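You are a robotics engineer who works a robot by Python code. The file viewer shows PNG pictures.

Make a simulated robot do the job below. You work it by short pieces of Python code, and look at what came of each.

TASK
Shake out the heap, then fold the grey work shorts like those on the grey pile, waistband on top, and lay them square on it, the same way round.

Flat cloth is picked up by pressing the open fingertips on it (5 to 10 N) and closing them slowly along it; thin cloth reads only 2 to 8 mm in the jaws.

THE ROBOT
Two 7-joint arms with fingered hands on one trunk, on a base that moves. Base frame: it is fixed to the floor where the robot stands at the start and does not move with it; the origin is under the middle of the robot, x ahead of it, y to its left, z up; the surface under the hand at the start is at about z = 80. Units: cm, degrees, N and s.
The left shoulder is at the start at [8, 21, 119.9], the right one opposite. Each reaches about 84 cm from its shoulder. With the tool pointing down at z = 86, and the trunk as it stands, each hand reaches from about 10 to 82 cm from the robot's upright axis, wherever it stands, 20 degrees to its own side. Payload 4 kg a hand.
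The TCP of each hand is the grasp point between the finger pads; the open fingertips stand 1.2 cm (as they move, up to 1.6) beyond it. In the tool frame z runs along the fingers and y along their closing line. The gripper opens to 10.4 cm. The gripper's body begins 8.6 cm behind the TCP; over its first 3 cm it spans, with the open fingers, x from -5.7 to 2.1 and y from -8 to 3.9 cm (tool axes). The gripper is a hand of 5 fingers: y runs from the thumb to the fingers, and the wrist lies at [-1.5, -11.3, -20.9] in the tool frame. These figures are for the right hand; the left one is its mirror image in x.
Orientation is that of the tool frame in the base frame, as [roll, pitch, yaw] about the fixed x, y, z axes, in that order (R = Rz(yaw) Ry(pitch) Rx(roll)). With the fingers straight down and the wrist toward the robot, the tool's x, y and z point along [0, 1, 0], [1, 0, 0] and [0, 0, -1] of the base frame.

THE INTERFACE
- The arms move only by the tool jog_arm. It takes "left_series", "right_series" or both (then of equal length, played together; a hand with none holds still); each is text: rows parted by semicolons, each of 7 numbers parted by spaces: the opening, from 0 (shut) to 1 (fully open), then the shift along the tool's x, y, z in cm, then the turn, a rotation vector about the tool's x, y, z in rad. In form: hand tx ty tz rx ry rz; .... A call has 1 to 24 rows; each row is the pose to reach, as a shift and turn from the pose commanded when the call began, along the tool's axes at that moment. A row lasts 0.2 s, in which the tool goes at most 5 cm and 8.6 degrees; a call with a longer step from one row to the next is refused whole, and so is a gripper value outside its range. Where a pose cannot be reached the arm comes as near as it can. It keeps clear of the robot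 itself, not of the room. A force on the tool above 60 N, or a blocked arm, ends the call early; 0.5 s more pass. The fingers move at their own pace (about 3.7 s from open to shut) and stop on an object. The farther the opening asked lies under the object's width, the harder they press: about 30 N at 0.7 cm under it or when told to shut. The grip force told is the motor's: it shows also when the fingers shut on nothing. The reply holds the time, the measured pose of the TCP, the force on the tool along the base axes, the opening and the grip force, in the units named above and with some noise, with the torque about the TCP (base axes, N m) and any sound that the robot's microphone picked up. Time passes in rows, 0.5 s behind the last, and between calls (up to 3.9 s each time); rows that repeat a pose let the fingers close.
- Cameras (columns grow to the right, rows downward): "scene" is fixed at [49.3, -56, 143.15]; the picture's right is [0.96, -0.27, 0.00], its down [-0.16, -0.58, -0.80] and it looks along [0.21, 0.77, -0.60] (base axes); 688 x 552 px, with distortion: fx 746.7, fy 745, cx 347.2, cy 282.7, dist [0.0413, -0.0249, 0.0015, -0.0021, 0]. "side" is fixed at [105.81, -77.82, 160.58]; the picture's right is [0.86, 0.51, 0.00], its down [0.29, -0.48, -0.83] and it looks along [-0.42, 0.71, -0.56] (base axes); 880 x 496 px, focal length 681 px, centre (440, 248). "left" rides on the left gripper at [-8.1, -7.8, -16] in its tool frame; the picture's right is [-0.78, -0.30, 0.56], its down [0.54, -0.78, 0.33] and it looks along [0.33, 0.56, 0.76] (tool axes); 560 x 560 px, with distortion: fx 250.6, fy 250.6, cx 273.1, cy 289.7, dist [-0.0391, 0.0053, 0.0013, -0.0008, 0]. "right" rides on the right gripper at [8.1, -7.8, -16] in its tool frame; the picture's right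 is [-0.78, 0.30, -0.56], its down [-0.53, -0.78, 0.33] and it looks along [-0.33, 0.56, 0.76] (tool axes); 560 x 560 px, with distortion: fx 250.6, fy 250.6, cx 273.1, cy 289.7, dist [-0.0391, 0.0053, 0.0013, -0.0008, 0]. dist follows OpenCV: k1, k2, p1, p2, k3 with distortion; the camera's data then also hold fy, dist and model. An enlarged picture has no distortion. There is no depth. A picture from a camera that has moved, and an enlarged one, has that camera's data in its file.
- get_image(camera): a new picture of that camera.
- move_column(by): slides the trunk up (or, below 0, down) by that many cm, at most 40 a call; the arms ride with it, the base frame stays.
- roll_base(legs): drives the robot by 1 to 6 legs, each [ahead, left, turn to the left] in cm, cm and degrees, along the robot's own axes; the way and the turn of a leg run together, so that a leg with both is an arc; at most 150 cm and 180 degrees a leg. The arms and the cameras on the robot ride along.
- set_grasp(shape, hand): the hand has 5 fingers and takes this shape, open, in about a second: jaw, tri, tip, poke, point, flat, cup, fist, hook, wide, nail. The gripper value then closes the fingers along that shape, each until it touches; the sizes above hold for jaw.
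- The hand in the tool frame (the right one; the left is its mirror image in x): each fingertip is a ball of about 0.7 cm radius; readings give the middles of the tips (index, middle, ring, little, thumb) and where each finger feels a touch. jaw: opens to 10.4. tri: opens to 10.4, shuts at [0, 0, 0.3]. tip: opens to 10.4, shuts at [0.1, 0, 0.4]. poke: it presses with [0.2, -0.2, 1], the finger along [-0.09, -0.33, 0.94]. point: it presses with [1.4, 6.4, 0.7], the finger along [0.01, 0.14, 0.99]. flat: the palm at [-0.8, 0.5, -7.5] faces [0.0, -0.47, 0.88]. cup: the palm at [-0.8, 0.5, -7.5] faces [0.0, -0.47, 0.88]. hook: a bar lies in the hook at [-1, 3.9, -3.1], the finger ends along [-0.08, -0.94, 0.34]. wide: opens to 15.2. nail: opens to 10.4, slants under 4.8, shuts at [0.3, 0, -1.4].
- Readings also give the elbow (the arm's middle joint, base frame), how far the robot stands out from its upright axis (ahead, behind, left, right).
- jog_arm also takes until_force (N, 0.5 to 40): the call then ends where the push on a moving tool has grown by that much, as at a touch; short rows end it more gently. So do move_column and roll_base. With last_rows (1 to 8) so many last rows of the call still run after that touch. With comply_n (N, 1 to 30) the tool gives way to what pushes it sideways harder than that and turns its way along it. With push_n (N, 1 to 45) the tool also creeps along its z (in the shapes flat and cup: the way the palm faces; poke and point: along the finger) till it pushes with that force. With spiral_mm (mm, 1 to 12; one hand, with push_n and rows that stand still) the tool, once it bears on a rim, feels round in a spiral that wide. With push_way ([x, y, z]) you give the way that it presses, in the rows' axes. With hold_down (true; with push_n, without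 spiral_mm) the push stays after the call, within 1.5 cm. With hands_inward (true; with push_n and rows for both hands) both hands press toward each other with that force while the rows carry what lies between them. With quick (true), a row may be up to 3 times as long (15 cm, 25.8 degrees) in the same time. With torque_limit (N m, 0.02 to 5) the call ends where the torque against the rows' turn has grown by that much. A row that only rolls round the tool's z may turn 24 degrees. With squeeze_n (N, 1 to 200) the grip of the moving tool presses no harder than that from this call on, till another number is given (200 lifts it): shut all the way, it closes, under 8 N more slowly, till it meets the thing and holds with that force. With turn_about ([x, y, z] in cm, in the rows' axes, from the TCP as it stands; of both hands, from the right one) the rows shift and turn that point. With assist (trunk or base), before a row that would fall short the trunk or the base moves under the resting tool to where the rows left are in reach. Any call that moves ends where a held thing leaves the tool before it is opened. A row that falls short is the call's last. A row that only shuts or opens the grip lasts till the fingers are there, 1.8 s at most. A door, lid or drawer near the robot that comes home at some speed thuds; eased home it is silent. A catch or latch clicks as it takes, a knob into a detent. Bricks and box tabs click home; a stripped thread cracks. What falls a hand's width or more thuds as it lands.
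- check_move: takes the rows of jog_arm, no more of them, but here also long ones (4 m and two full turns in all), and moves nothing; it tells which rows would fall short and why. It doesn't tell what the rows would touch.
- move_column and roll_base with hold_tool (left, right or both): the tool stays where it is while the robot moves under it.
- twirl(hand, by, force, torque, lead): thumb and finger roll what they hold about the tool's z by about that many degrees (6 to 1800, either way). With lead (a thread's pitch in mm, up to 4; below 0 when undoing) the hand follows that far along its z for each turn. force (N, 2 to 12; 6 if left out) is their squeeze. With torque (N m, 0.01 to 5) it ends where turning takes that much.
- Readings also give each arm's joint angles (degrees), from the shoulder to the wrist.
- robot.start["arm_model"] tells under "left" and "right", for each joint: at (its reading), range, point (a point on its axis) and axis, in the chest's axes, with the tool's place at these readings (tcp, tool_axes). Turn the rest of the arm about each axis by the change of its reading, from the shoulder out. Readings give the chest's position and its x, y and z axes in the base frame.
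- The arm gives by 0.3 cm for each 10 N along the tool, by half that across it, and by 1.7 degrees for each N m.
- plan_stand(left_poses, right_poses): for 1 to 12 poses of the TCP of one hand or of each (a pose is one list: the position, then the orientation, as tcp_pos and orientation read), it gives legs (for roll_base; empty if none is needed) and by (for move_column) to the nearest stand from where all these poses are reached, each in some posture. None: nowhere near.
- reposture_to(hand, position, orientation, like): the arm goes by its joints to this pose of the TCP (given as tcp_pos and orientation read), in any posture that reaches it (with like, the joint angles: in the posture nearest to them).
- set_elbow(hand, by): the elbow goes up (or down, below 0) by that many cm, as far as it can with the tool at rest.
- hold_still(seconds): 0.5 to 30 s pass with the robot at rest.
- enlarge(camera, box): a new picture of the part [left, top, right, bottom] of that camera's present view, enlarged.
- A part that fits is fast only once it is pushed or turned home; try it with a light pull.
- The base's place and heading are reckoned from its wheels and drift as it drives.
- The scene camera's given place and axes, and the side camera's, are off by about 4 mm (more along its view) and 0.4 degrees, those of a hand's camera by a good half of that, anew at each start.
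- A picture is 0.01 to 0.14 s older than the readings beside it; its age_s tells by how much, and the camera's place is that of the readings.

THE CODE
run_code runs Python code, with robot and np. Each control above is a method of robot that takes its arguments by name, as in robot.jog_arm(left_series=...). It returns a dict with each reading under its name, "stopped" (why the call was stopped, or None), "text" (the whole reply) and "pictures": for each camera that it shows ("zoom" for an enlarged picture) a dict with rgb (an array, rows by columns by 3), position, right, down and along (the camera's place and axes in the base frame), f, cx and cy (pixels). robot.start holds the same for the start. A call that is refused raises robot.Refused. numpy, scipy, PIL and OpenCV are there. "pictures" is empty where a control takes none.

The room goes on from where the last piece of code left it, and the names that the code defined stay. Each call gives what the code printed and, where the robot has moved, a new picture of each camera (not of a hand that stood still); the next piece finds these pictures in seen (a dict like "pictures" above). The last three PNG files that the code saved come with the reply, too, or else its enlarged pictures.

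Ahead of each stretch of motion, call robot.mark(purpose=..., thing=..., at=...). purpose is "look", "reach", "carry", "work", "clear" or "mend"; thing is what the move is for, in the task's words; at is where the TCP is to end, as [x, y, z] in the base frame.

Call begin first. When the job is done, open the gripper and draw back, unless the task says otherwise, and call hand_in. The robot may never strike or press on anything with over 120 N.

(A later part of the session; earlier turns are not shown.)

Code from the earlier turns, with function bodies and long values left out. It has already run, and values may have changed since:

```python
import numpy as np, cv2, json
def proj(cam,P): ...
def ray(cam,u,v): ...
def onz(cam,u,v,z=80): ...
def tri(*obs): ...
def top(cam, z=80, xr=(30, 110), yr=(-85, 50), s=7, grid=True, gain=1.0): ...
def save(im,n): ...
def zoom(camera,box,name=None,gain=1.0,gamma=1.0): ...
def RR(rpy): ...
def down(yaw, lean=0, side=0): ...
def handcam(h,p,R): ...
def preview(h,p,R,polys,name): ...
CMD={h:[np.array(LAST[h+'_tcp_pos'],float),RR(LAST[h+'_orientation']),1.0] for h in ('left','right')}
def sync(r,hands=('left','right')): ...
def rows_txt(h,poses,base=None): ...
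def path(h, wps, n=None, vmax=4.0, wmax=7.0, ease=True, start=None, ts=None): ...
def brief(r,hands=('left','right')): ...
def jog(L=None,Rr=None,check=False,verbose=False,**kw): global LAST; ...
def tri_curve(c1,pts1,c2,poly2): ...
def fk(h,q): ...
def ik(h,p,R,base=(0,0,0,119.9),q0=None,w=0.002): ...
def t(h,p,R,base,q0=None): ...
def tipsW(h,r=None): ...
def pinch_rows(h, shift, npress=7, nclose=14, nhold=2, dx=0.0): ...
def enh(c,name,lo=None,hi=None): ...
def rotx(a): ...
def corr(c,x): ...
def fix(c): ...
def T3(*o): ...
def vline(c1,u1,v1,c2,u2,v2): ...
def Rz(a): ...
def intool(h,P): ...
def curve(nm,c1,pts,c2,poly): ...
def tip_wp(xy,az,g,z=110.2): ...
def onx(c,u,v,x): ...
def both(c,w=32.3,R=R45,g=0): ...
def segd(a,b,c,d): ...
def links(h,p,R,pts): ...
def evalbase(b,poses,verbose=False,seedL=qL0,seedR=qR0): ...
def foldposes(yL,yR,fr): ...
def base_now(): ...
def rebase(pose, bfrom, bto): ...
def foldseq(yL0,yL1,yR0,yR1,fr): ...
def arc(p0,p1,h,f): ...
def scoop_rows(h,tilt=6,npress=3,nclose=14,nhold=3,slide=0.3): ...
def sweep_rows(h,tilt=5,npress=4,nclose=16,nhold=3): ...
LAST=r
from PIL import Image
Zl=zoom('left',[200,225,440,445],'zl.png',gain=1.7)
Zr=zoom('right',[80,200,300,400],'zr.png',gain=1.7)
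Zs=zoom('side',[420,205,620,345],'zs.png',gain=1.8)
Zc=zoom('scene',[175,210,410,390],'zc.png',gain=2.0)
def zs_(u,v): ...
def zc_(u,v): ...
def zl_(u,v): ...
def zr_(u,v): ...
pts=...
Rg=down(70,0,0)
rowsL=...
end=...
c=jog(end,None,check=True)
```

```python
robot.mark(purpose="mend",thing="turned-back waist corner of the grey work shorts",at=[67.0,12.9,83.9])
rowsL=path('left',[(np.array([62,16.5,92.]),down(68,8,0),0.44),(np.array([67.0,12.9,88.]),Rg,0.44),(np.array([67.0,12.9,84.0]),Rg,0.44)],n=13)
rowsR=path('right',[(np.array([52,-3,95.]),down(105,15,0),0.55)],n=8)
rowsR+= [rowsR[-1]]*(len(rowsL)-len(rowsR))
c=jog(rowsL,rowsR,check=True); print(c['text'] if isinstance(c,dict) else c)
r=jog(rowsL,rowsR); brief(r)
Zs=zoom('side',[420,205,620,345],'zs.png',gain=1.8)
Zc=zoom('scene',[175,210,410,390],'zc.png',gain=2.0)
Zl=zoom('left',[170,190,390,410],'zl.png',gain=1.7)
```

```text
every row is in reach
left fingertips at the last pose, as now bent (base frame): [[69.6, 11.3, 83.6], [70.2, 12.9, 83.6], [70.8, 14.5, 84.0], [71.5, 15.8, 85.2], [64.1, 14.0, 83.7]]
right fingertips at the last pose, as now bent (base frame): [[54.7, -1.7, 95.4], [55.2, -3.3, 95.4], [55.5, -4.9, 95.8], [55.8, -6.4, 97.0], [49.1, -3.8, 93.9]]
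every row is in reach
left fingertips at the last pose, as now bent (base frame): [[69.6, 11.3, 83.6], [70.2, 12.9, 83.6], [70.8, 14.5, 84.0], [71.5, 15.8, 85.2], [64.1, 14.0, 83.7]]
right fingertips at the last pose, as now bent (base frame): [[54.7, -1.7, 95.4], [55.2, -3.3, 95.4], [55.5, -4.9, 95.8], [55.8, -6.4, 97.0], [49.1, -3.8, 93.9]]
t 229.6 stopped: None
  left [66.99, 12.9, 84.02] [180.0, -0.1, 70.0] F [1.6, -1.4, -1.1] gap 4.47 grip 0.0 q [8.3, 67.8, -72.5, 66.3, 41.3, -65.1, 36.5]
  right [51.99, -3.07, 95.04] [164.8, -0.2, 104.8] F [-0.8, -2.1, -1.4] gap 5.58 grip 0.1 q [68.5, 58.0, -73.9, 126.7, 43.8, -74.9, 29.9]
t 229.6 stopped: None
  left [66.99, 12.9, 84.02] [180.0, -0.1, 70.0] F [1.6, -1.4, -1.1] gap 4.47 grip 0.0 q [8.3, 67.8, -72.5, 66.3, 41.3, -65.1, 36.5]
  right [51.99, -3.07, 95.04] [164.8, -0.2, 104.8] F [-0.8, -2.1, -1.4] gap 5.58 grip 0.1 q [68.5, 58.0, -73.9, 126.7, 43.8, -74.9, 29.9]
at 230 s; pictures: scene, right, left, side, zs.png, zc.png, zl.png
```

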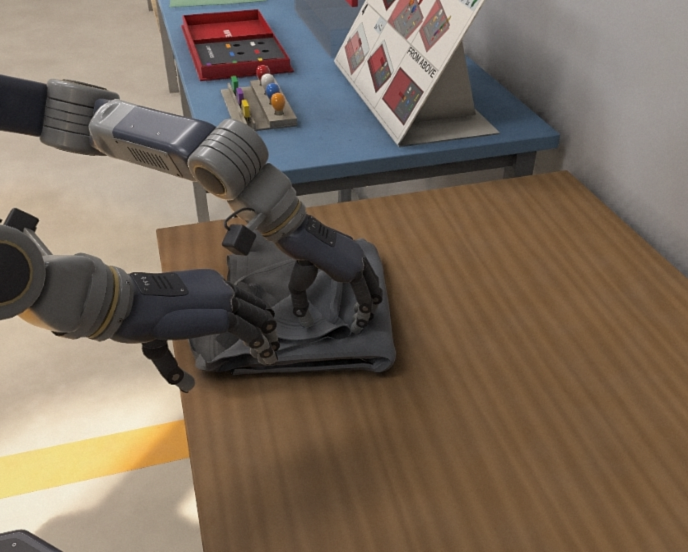

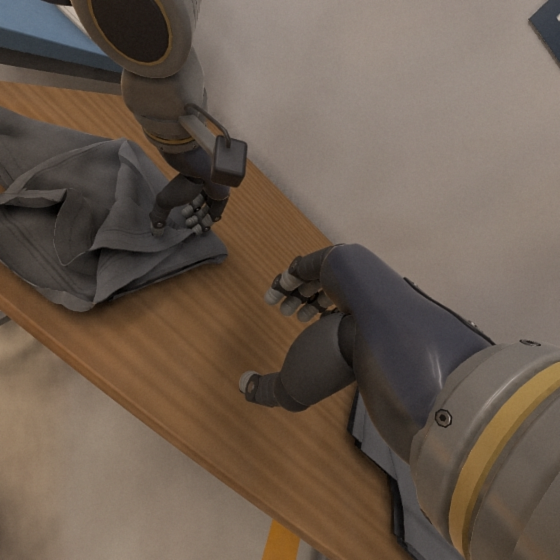

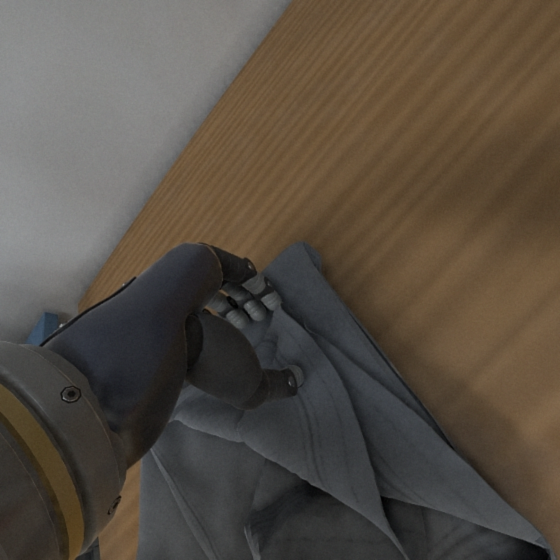

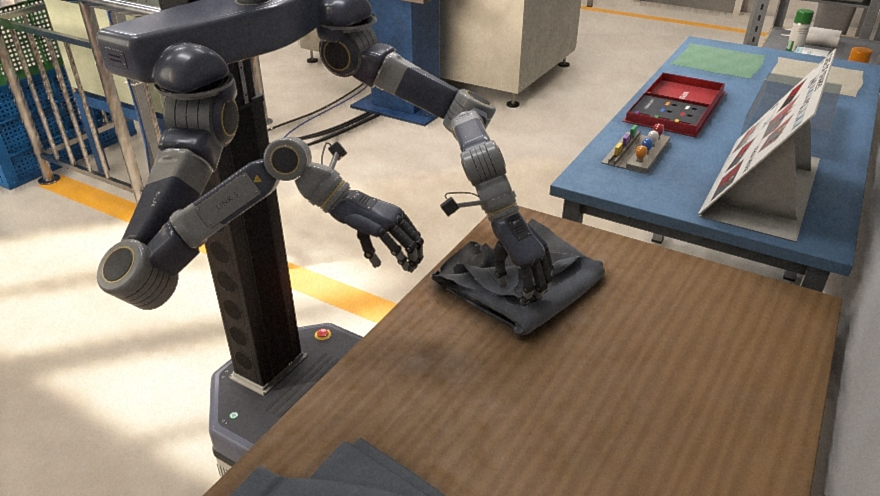

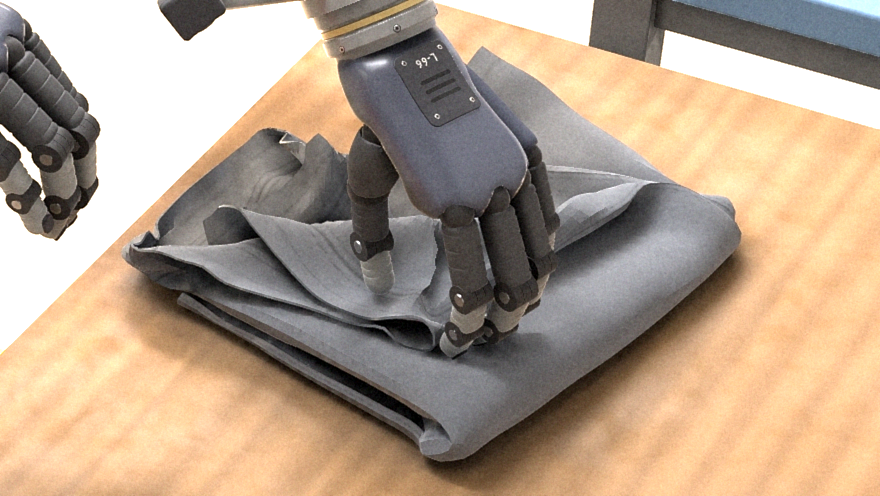

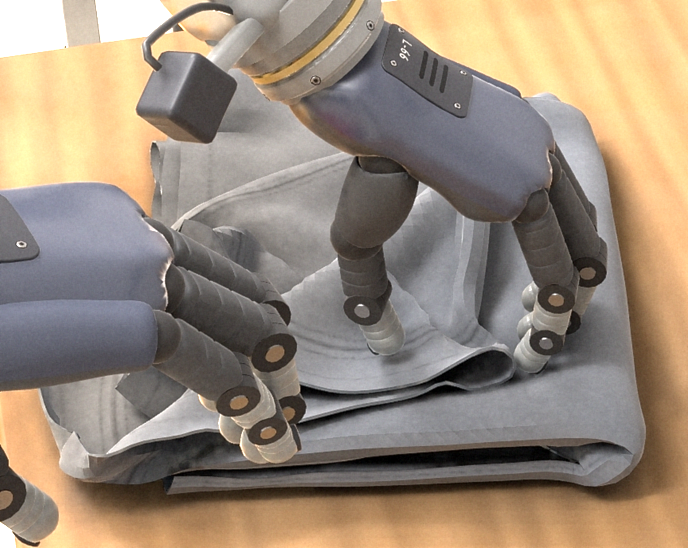

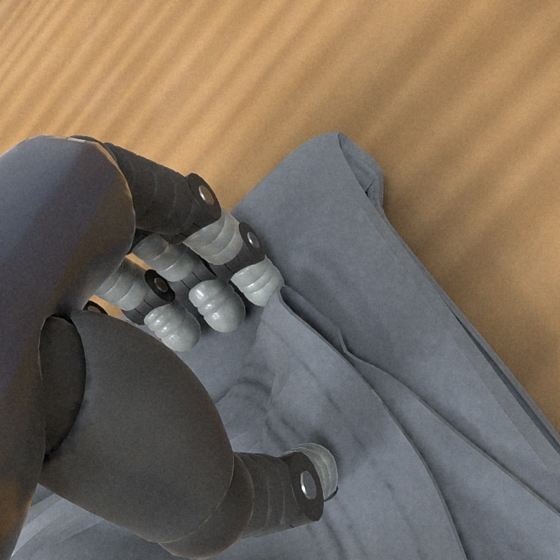

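```python
p0,R0,g0=CMD['left']
yt=R0[:,1]
rows=[]
for i in range(1,11):
    f=i/10
    rows.append((p0-0.6*f*yt+np.array([0,0,-0.55*min(1,2*f)]),R0,g0*(1-f)))
rows+=[rows[-1]]*3
r=jog(rows,None)
Zs=zoom('side',[420,205,620,345],'zs.png',gain=1.8)
Zc=zoom('scene',[270,260,400,370],'zc.png',gain=2.0)
Zl=zoom('left',[200,240,360,400],'zl.png',gain=1.7)
```

```text
Traceback (most recent call last):
  File "code99", line 2, in <module>
    yt=R0[:,1]
       ~~^^^^^
TypeError: Single rotation is not subscriptable.
at 230 s; pictures: none, as the robot has not moved
```

```python
p0,R0,g0=CMD['left']
yt=R0.as_matrix()[:,1]
rows=[]
for i in range(1,11):
    f=i/10
    rows.append((p0-0.6*f*yt+np.array([0,0,-0.55*min(1,2*f)]),R0,g0*(1-f)))
rows+=[rows[-1]]*3
r=jog(rows,None)
Zs=zoom('side',[420,205,620,345],'zs.png',gain=1.8)
Zc=zoom('scene',[270,260,400,370],'zc.png',gain=2.0)
Zl=zoom('left',[200,240,360,400],'zl.png',gain=1.7)
```

```text
t 233.0 stopped: None
  left [66.42, 13.14, 83.47] [180.0, -0.1, 70.1] F [-0.3, -0.7, -0.7] gap 0.0 grip 30.2 q [9.5, 67.4, -74.1, 67.8, 41.1, -64.7, 37.8]
  right [51.99, -3.07, 95.04] [164.8, -0.2, 104.8] F [-1.6, -2.0, -1.1] gap 5.58 grip 0.0 q [68.6, 58.0, -74.0, 126.7, 43.7, -74.9, 29.8]
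at 233 s; pictures: scene, left, side, zs.png, zc.png, zl.png
```

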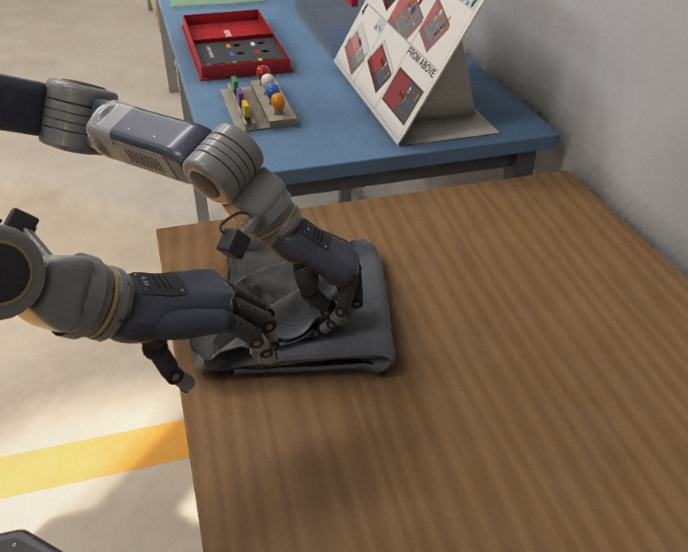

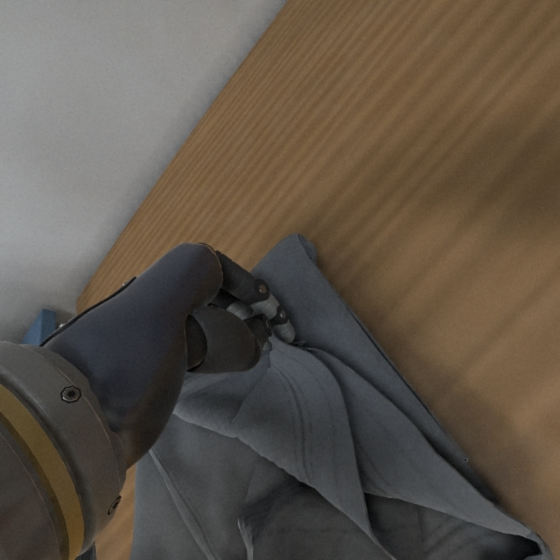

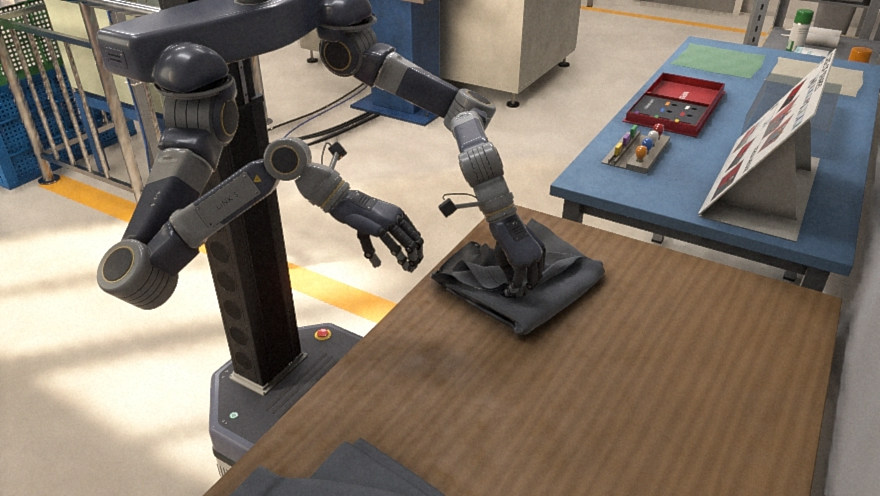

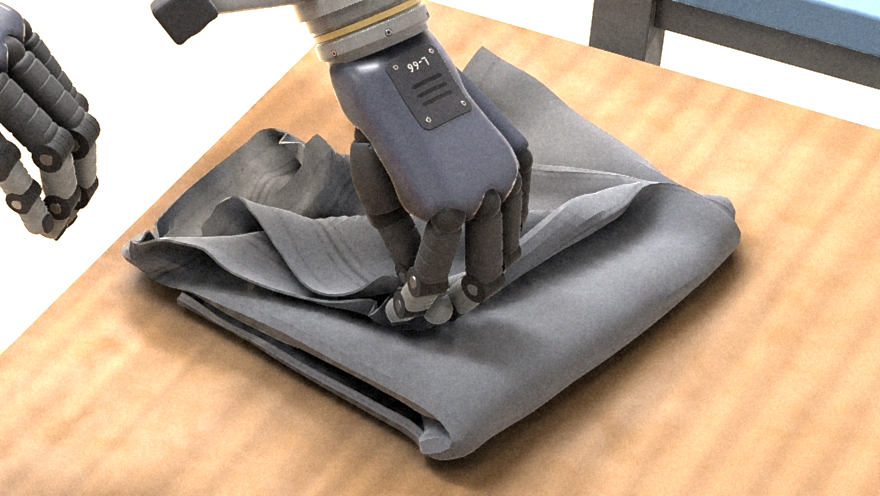

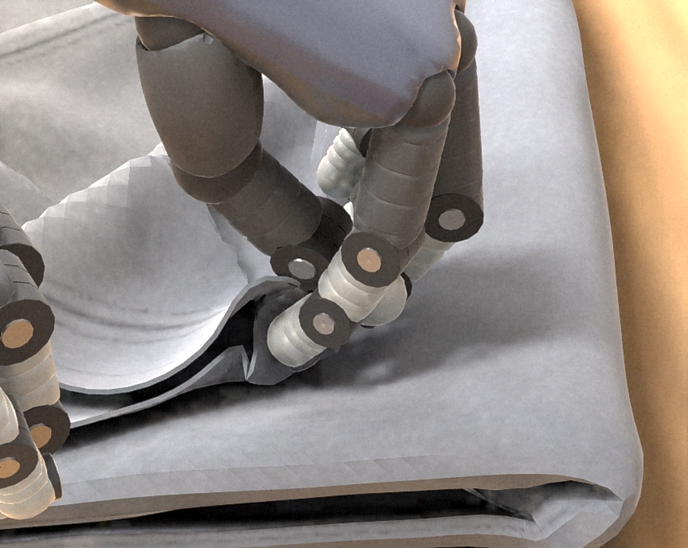

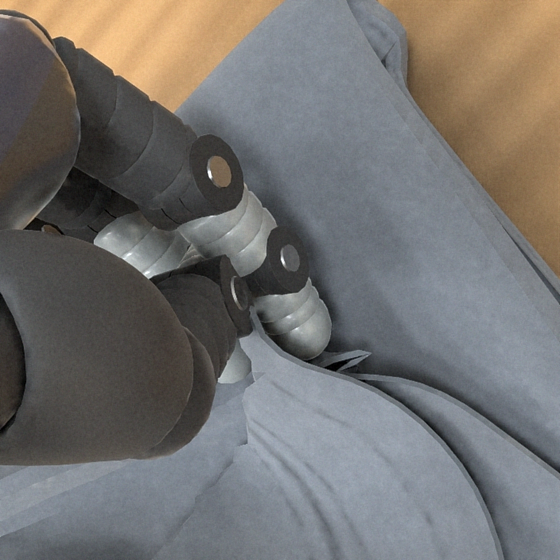

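```python
robot.mark(purpose="work",thing="turned-back waist corner of the grey work shorts",at=[53.0,27.5,84.0])
rows=path('left',[(np.array([65.6,13.6,87.5]),down(68,0,0),0),(np.array([63.0,15.8,91.8]),down(62,2,0),0),(np.array([59.3,19.3,93.3]),down(55,6,0),0)],n=10)
r=jog(rows,None)
Zs=zoom('side',[420,185,620,345],'zs.png',gain=1.8)
Zc=zoom('scene',[175,200,410,390],'zc.png',gain=2.0)
Zr=zoom('right',[0,80,250,330],'zr.png',gain=1.7)
```

```text
t 234.7 stopped: stopped in row 7 (left hand): the held thing left the tool; the commanded pose is now the measured one
  left [62.77, 16.01, 91.94] [177.5, -0.2, 61.5] F [2.1, -0.6, 0.1] gap 0.0 grip 29.6 q [19.5, 71.8, -70.0, 84.4, 49.4, -72.4, 29.8]
  right [51.96, -3.01, 95.07] [164.8, -0.2, 104.8] F [-1.0, -2.3, -1.4] gap 5.58 grip 0.0 q [68.6, 58.0, -74.0, 126.7, 43.8, -74.9, 29.8]
at 235 s; pictures: scene, left, side, zs.png, zc.png, zr.png
```

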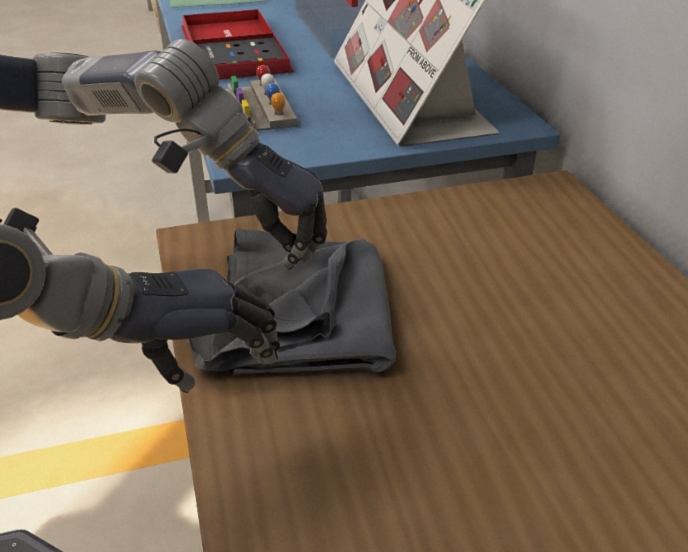

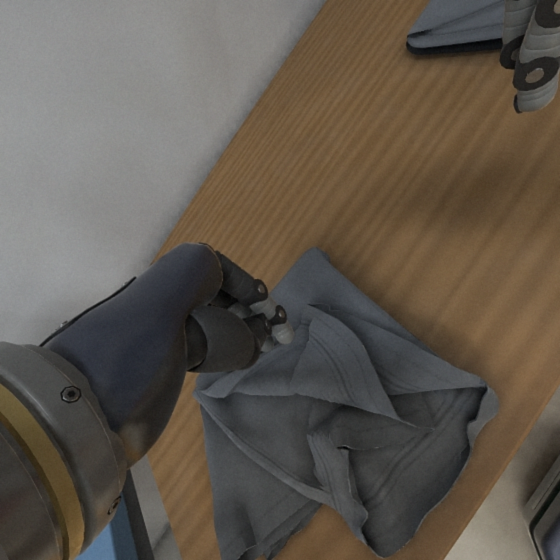

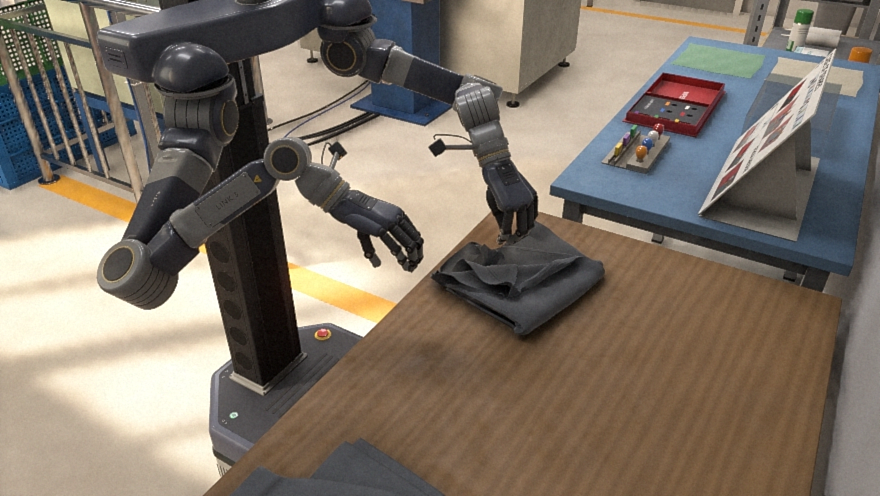

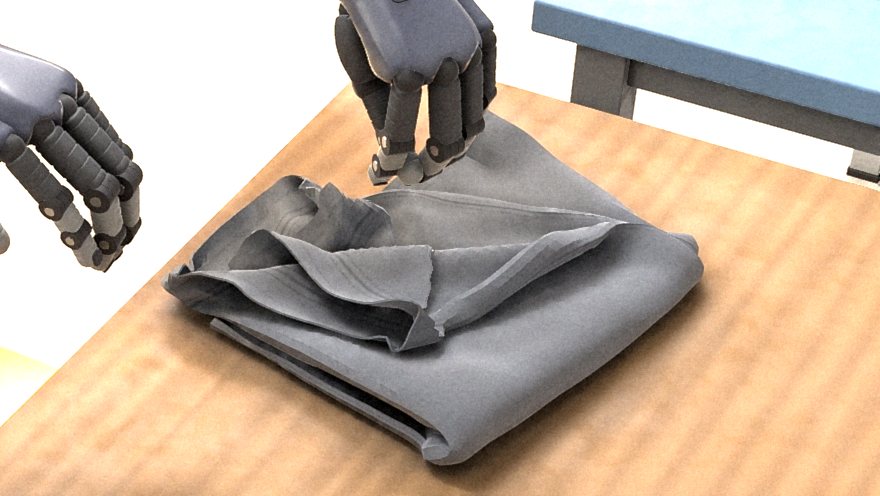

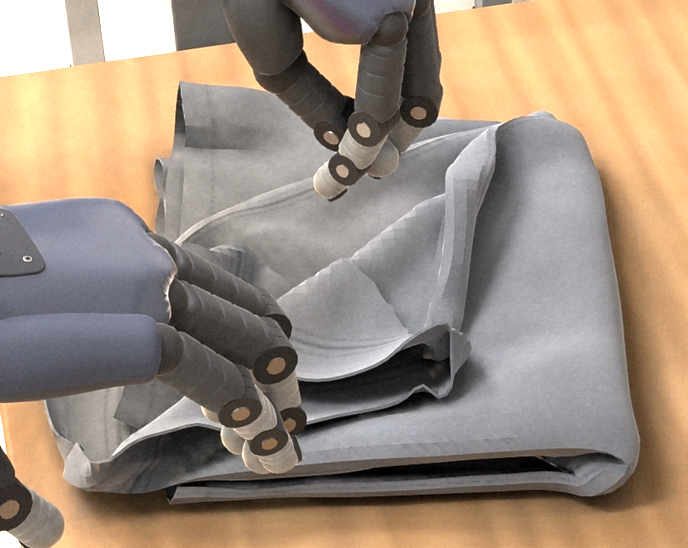

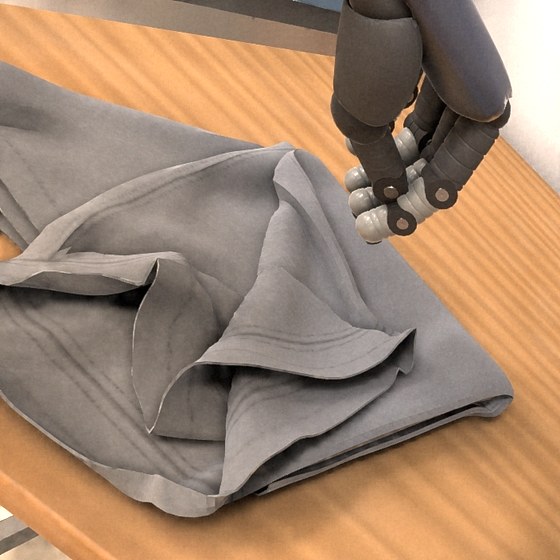

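```python
sync(r)
def s_(u,v): return (Zs,u,v)
def c_(u,v): return (Zc,u,v)
def r_(u,v): return (Zr,u,v)
pts={
'corner top':[c_(447,325),s_(415,305),r_(415,329)],
'corner bot':[c_(443,397),s_(398,351),r_(405,373)],
'corner out':[c_(470,346),s_(443,336)],
'band3 lower':[c_(348,259),s_(430,247)],
'seam mid':[c_(447,170),s_(545,236),r_(275,170)],
'hip':[c_(497,123),s_(615,223),r_(290,145)],
'roll R top':[c_(607,462),s_(437,440)],
}
for k,o in pts.items(): print(k,T3(*o))
# seam edge samples by scene ray and heights
for uv in [(455,320),(462,290),(470,260),(477,220),(485,180)]:
    print(uv,[np.round(onz(fix(Zc),*uv,z),1) for z in (83,84,85)])
for uv in [(445,328),(480,308),(520,280),(560,258)]:
    print(uv,[np.round(onz(fix(Zs),*uv,z),1) for z in (83,84,85)])
print(r['left_fingertips'])
Zl=zoom('left',[180,230,440,490],'zl.png',gain=1.7)
Zs2=zoom('side',[480,235,590,325],'zs.png',gain=1.9)
```

```text
corner top (array([66.03, 12.46, 85.91]), [0.02, 0.2, 0.2])
corner bot (array([65.53, 11.42, 82.95]), [0.07, 0.29, 0.23])
corner out (array([67.39, 14.02, 83.28]), [0.04, 0.04])
band3 lower (array([63.38, 20.49, 84.23]), [0.1, 0.1])
seam mid (array([69.13, 26.03, 84.39]), [0.35, 0.61, 0.74])
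hip (array([72.48, 28.53, 84.71]), [0.17, 0.24, 0.24])
roll R top (array([70.98,  5.62, 82.99]), [0.08, 0.08])
(455, 320) [array([67.3, 16.2, 83. ]), array([67., 15., 84.]), array([66.7, 13.8, 85. ])]
(462, 290) [array([68.1, 18.2, 83. ]), array([67.8, 17. , 84. ]), array([67.5, 15.8, 85. ])]
(470, 260) [array([69.1, 20.3, 83. ]), array([68.7, 19. , 84. ]), array([68.4, 17.8, 85. ])]
(477, 220) [array([70.2, 23.2, 83. ]), array([69.9, 21.9, 84. ]), array([69.5, 20.6, 85. ])]
(485, 180) [array([71.4, 26.3, 83. ]), array([71.1, 25. , 84. ]), array([70.7, 23.6, 85. ])]
(445, 328) [array([67. , 15.2, 83. ]), array([67.5, 14. , 84. ]), array([68. , 12.8, 85. ])]
(480, 308) [array([68., 18., 83.]), array([68.5, 16.8, 84. ]), array([69. , 15.5, 85. ])]
(520, 280) [array([68.9, 21.9, 83. ]), array([69.4, 20.6, 84. ]), array([69.9, 19.3, 85. ])]
(560, 258) [array([70.1, 25.3, 83. ]), array([70.6, 23.9, 84. ]), array([71.1, 22.6, 85. ])]
[[-0.66, -0.24, -0.03], [1.13, 0.09, 0.08], [2.76, 0.14, -0.05], [4.31, 0.31, -1.12], [0.1, 1.8, -0.89]]
at 235 s; pictures: zl.png, zs.png
```

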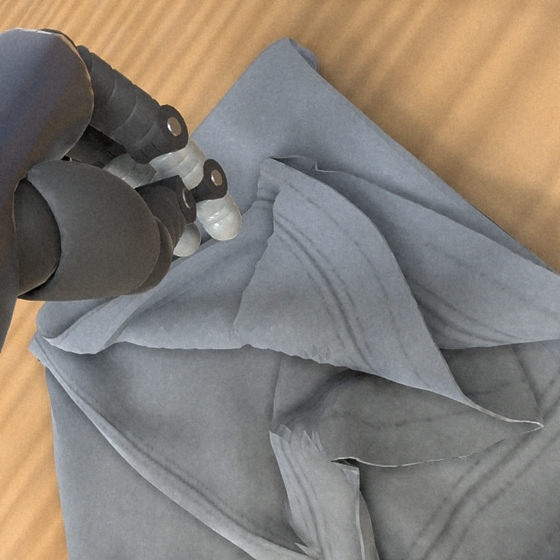

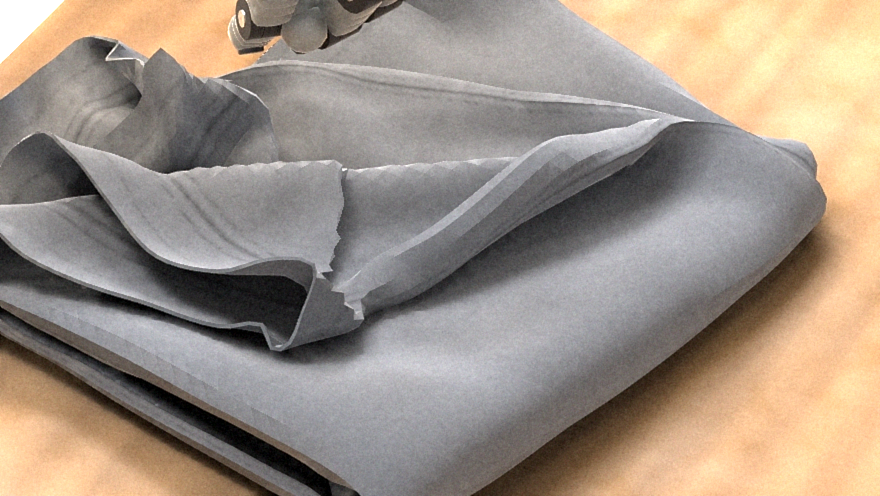

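```python
robot.mark(purpose="mend",thing="turned-back waist corner of the grey work shorts",at=[66.3,16.8,83.5])
Rg=down(72,0,0)
rows=path('left',[(np.array([65.6,16.7,90.5]),down(70,0,0),0.58),(np.array([66.3,16.8,87.5]),Rg,0.58),(np.array([66.3,16.8,83.5]),Rg,0.58)],ts=None,n=15)
# fingers need 2.1 s to open: let the opening lead
rows=[(p,R,min(0.58,0.058*(i+1)*1.1)) for i,(p,R,g) in enumerate(rows)]
for x in rows: print(np.round(x[0],1),round(x[2],2))
r=jog(rows,None)
print(tipsW('left'))
Zs=zoom('side',[470,225,600,335],'zs.png',gain=1.8)
Zc=zoom('scene',[270,250,400,360],'zc.png',gain=2.0)
Zr=zoom('right',[100,130,240,270],'zr.png',gain=1.7)
```

```text
[62.9 16.1 91.9] 0.06
[63.5 16.2 91.9] 0.13
[64.1 16.4 91.7] 0.19
[64.6 16.5 91.4] 0.26
[65.1 16.6 91.1] 0.32
[65.5 16.7 90.7] 0.38
[65.8 16.7 90.2] 0.45
[66.1 16.8 89.3] 0.51
[66.3 16.8 88.2] 0.57
[66.3 16.8 87.2] 0.58
[66.3 16.8 86.3] 0.58
[66.3 16.8 85.4] 0.58
[66.3 16.8 84.4] 0.58
[66.3 16.8 83.7] 0.58
[66.3 16.8 83.5] 0.58
t 238.7 stopped: None
  left [66.28, 16.81, 83.48] [179.9, 0.1, 72.0] F [0.0, -2.2, -0.2] gap 5.88 grip 0.1 q [15.5, 65.8, -74.0, 72.5, 40.5, -65.9, 37.1]
  right [51.99, -3.05, 95.04] [164.8, -0.2, 104.8] F [0.6, -2.4, -0.9] gap 5.58 grip 0.1 q [68.5, 58.1, -73.8, 126.7, 43.9, -75.0, 29.9]
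[[69.55717828 15.08194591 83.03747137]
 [70.1830609  16.78174662 83.04443446]
 [70.79398232 18.30843111 83.4717628 ]
 [71.32678676 19.59904524 84.66952513]
 [62.7169551  17.97767387 83.18343846]]
at 239 s; pictures: scene, left, side, zs.png, zc.png, zr.png
```

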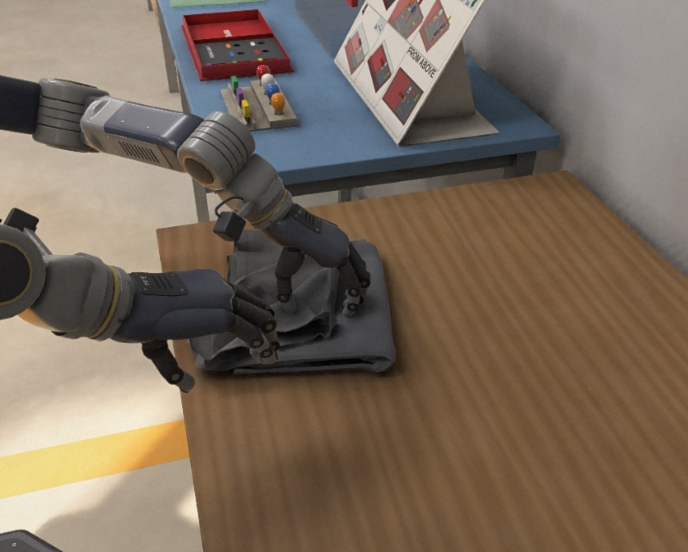

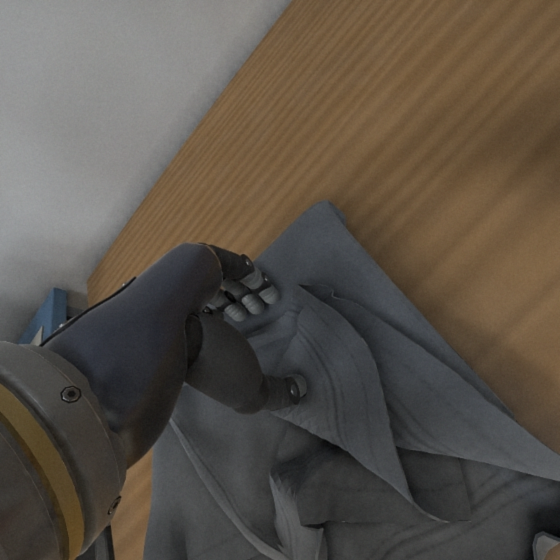

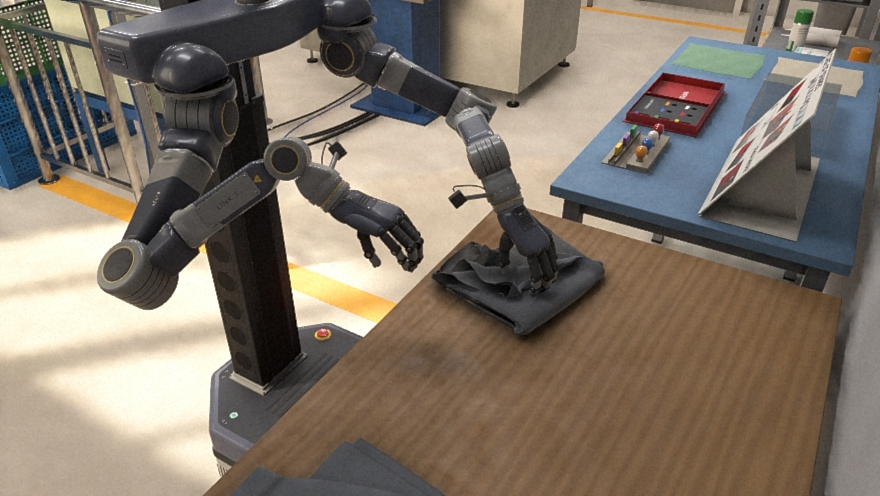

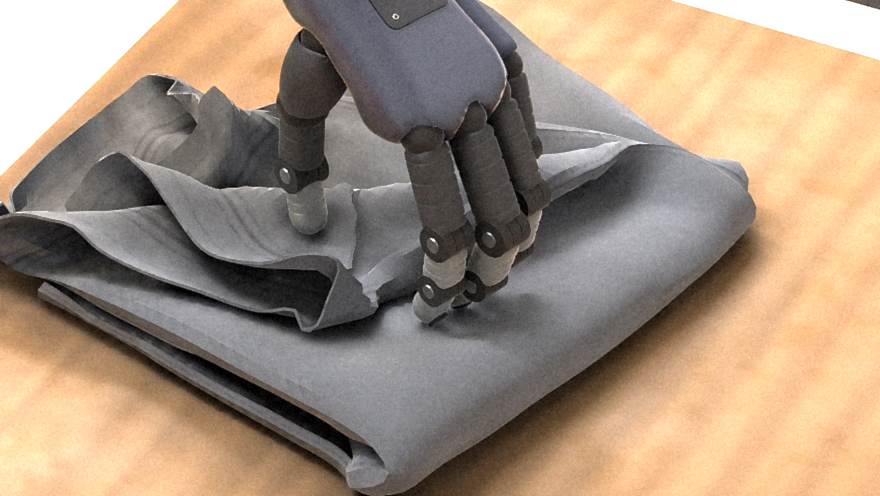

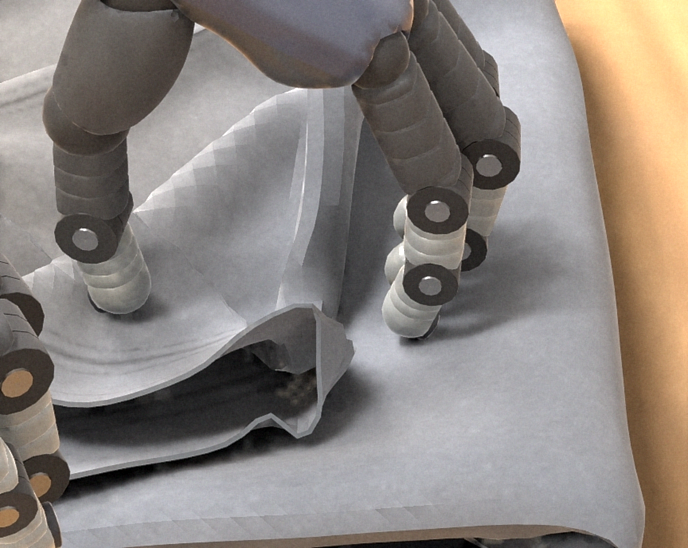

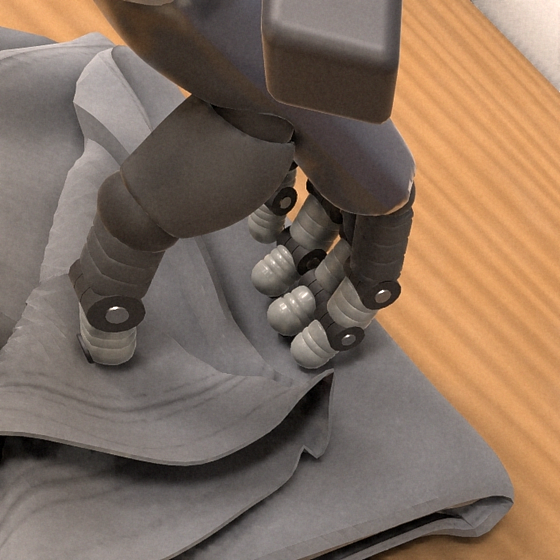

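```python
p0,R0,g0=CMD['left']
yt=R0.as_matrix()[:,1]
rows=[]
N=10
for i in range(1,N+1):
    f=i/N
    g=g0+(0.18-g0)*f
    rows.append((p0-0.8*(g0-g)*5.2*yt+np.array([0,0,-0.45*min(1,3*f)]),R0,g))
r=jog(rows,None)
print(tipsW('left'))
Zs=zoom('side',[470,225,600,335],'zs.png',gain=1.8)
Zc=zoom('scene',[260,250,390,360],'zc.png',gain=2.0)
Zr=zoom('right',[100,130,240,270],'zr.png',gain=1.7)
```

```text
t 241.2 stopped: None
  left [64.74, 17.31, 83.05] [179.9, 0.1, 72.0] F [1.6, -1.1, -0.4] gap 1.47 grip 5.9 q [17.9, 64.0, -74.9, 76.8, 38.7, -67.2, 38.5]
  right [52.0, -3.05, 95.04] [164.8, -0.2, 104.8] F [0.5, -2.1, -0.8] gap 5.58 grip 0.1 q [68.5, 58.1, -73.8, 126.7, 43.9, -75.0, 29.9]
[[65.79696565 16.41932013 82.78314241]
 [66.32628814 17.9192471  82.830437  ]
 [66.73720936 19.57367216 83.07725974]
 [67.38719708 20.83678119 84.30521396]
 [64.98755773 17.1356488  83.44066204]]
at 242 s; pictures: scene, left, side, zs.png, zc.png, zr.png
```

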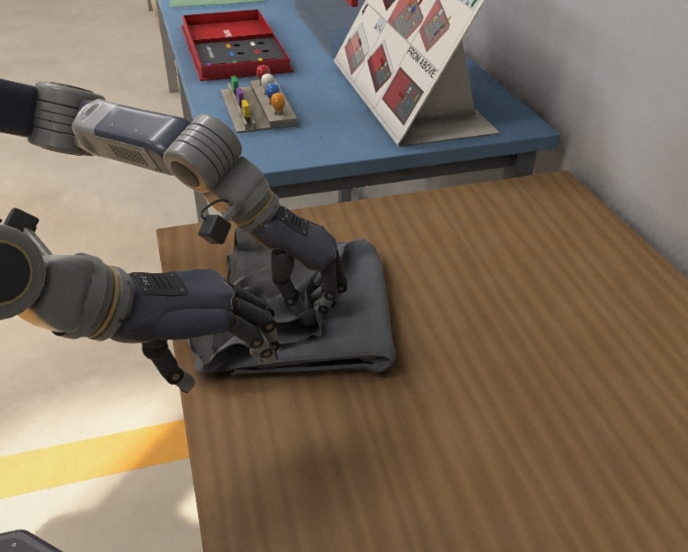

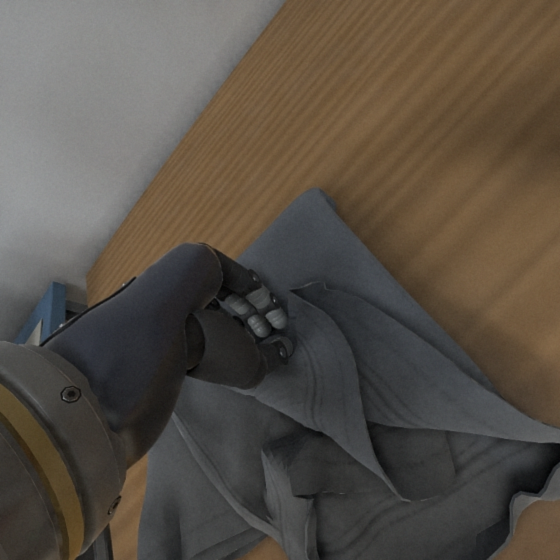

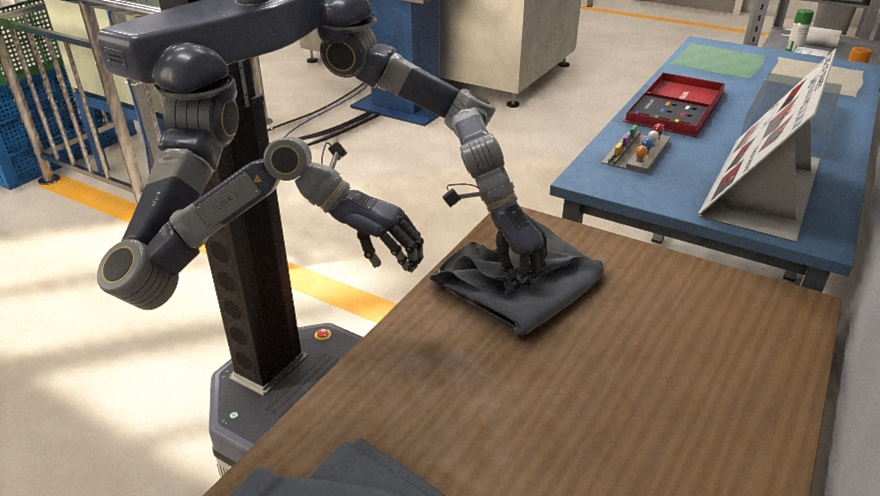

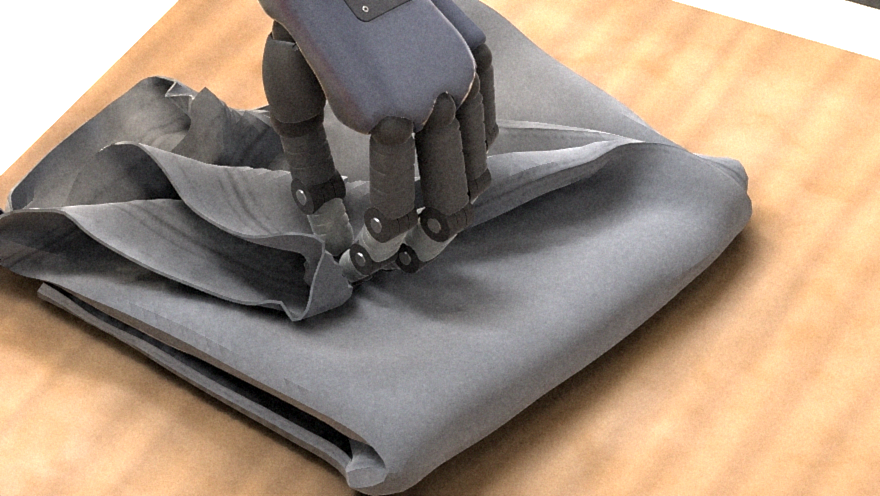

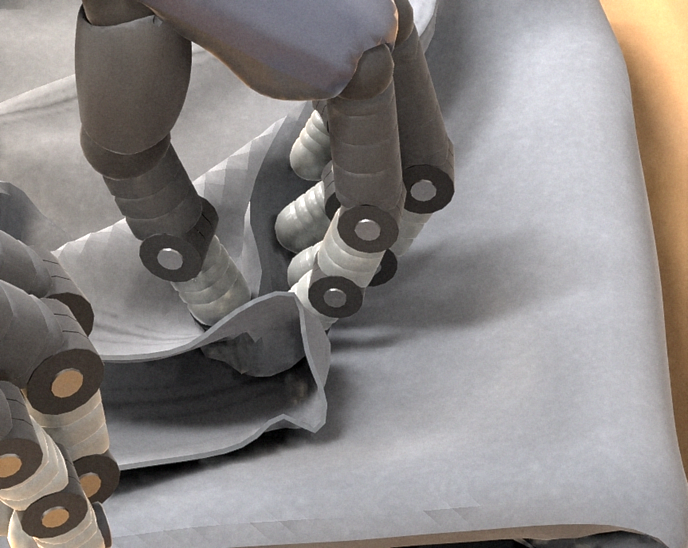

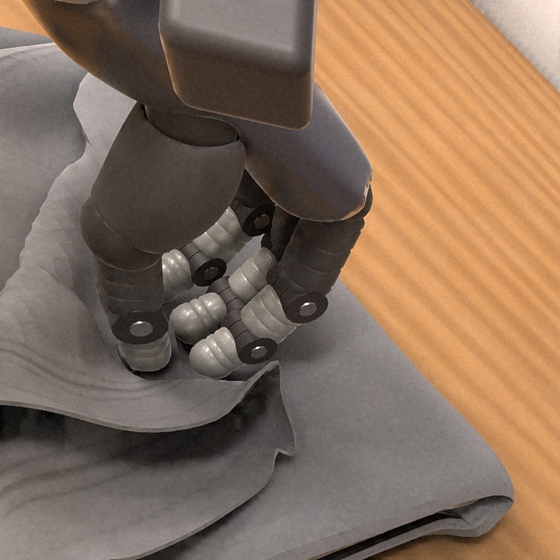

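```python
print(r['text'][:2500])
Zl=zoom('left',[220,270,330,380],'zl.png',gain=1.9)
Zc=zoom('scene',[280,275,350,335],'zc.png',gain=2.2)
Zs=zoom('side',[495,262,555,305],'zs.png',gain=2.0)
```

```text
time_s: 241.2
left_tcp_pos: [64.74, 17.31, 83.05]
left_orientation: [179.9, 0.1, 72.0]
left_ft_force: [1.6, -1.1, -0.4]
left_ft_torque: [0.43, -0.01, 0.16]
left_finger_gap: 1.47
left_grasp_force: 5.9
left_shape: jaw
left_fingertips: [[-0.52, 1.28, 0.27], [1.07, 1.32, 0.22], [2.77, 1.2, -0.03], [4.17, 1.43, -1.26], [-0.09, 0.29, -0.39]]
left_joint angles: [17.9, 64.0, -74.9, 76.8, 38.7, -67.2, 38.5]
left_elbow: [37.8, 47.2, 99.3]
right_tcp_pos: [52.0, -3.05, 95.04]
right_orientation: [164.8, -0.2, 104.8]
right_ft_force: [0.5, -2.1, -0.8]
right_ft_torque: [0.27, -0.06, 0.25]
right_finger_gap: 5.58
right_grasp_force: 0.1
right_shape: jaw
right_fingertips: [[0.55, 3.56, 0.43], [-1.09, 3.42, 0.38], [-2.68, 3.64, -0.01], [-4.28, 3.83, -1.2], [-0.03, -3.57, 0.33]]
right_joint angles: [68.5, 58.1, -73.8, 126.7, 43.9, -75.0, 29.9]
right_elbow: [20.7, -29.1, 96.6]
left joints allow a turn about the tool's z of: [100.0, -110.0]
trunk travel left (down, up): [-50.5, 33.5]
robot x, y, heading: [5.2, 15.75, -0.1]
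stands out: [65.0, 27.0, 38.0, 53.0]
chest position: [5.4, 15.92, 112.92]
chest axes: [[1.0, 0.0037, -0.0027], [-0.0037, 1.0, 0.0006], [0.0027, -0.0006, 1.0]]
at 242 s; pictures: zl.png, zc.png, zs.png
```

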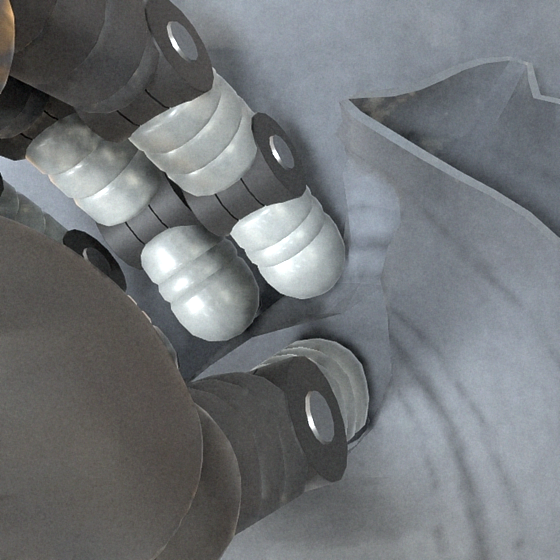

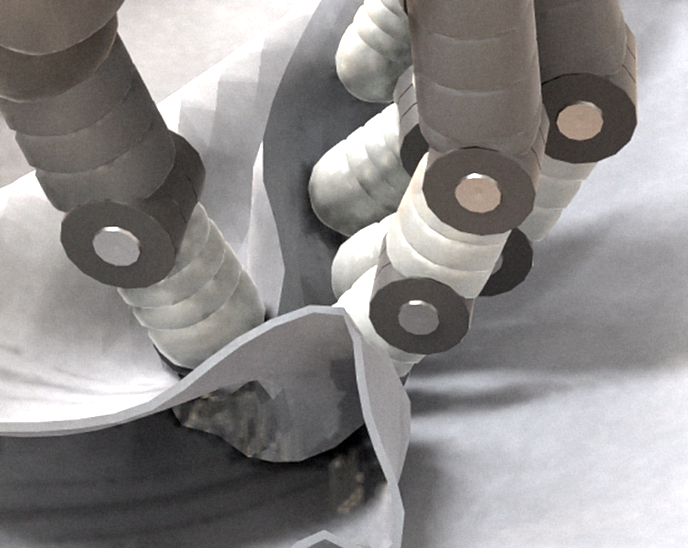

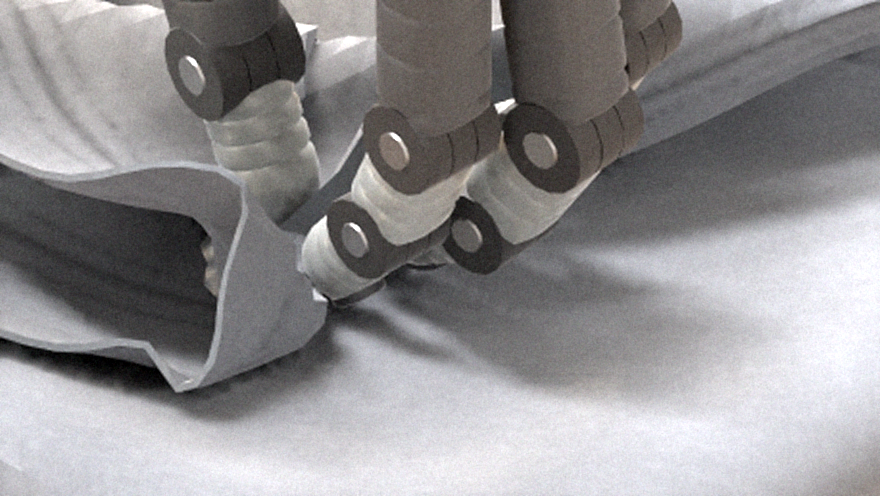

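```python
import cv2
tw=tipsW('left')
for Z,n,fx in ((Zl,'zl.png',False),(Zc,'zc.png',True)):
    im=np.clip(Z['rgb'].astype(float)*2,0,255).astype(np.uint8).copy()
    for t_ in tw:
        uv=proj(fix(Z) if fx else Z,t_)
        cv2.circle(im,(int(uv[0]),int(uv[1])),6,(255,0,0),-1)
    uv=proj(fix(Z) if fx else Z,np.array(r['left_tcp_pos'])); cv2.circle(im,(int(uv[0]),int(uv[1])),6,(0,255,0),-1)
    Image.fromarray(im).save(n)
```

```text
at 242 s; pictures: zl.png, zc.png
```

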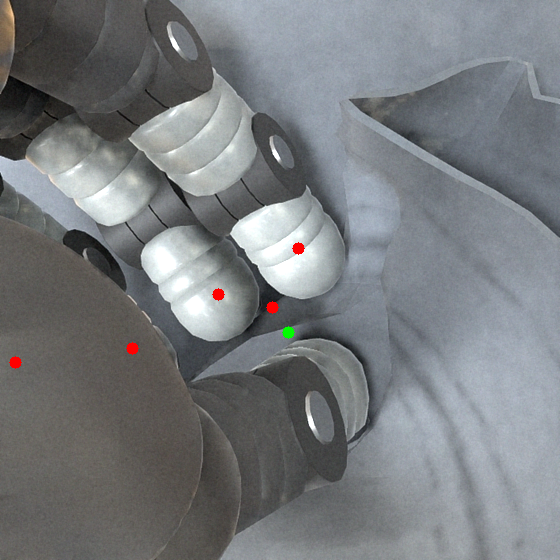

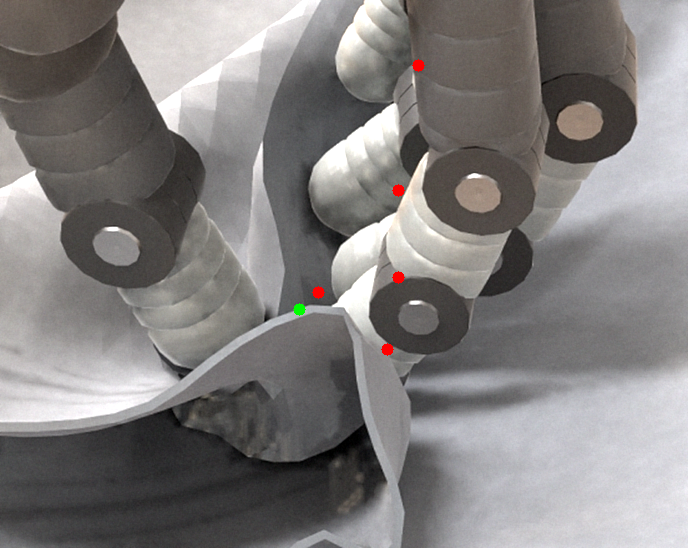

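```python
r=robot.hold_still(seconds=0.5)
print({k:v for k,v in r.items() if k.startswith('left')})
Zc=zoom('scene',[280,275,350,335],'zc.png',gain=2.2)
```

```text
{'left_tcp_pos': [64.76, 17.3, 83.07], 'left_orientation': [179.9, 0.1, 72.0], 'left_ft_force': [1.8, -1.0, -0.3], 'left_mean force': [1.71, -1.03, -0.3], 'left_ft_torque': [0.4, -0.02, 0.14], 'left_finger_gap': 1.14, 'left_grasp_force': 1.1, 'left_shape': 'jaw', 'left_fingertips': [[-0.57, 1.33, 0.41], [1.15, 1.44, 0.33], [2.83, 0.86, 0.0], [4.2, 1.04, -1.24], [-0.01, -1.03, 0.32]], 'left_joint angles': [17.8, 64.0, -74.9, 76.8, 38.8, -67.2, 38.5], 'left_elbow': [37.8, 47.1, 99.3]}
at 242 s; pictures: scene, side, zc.png
```

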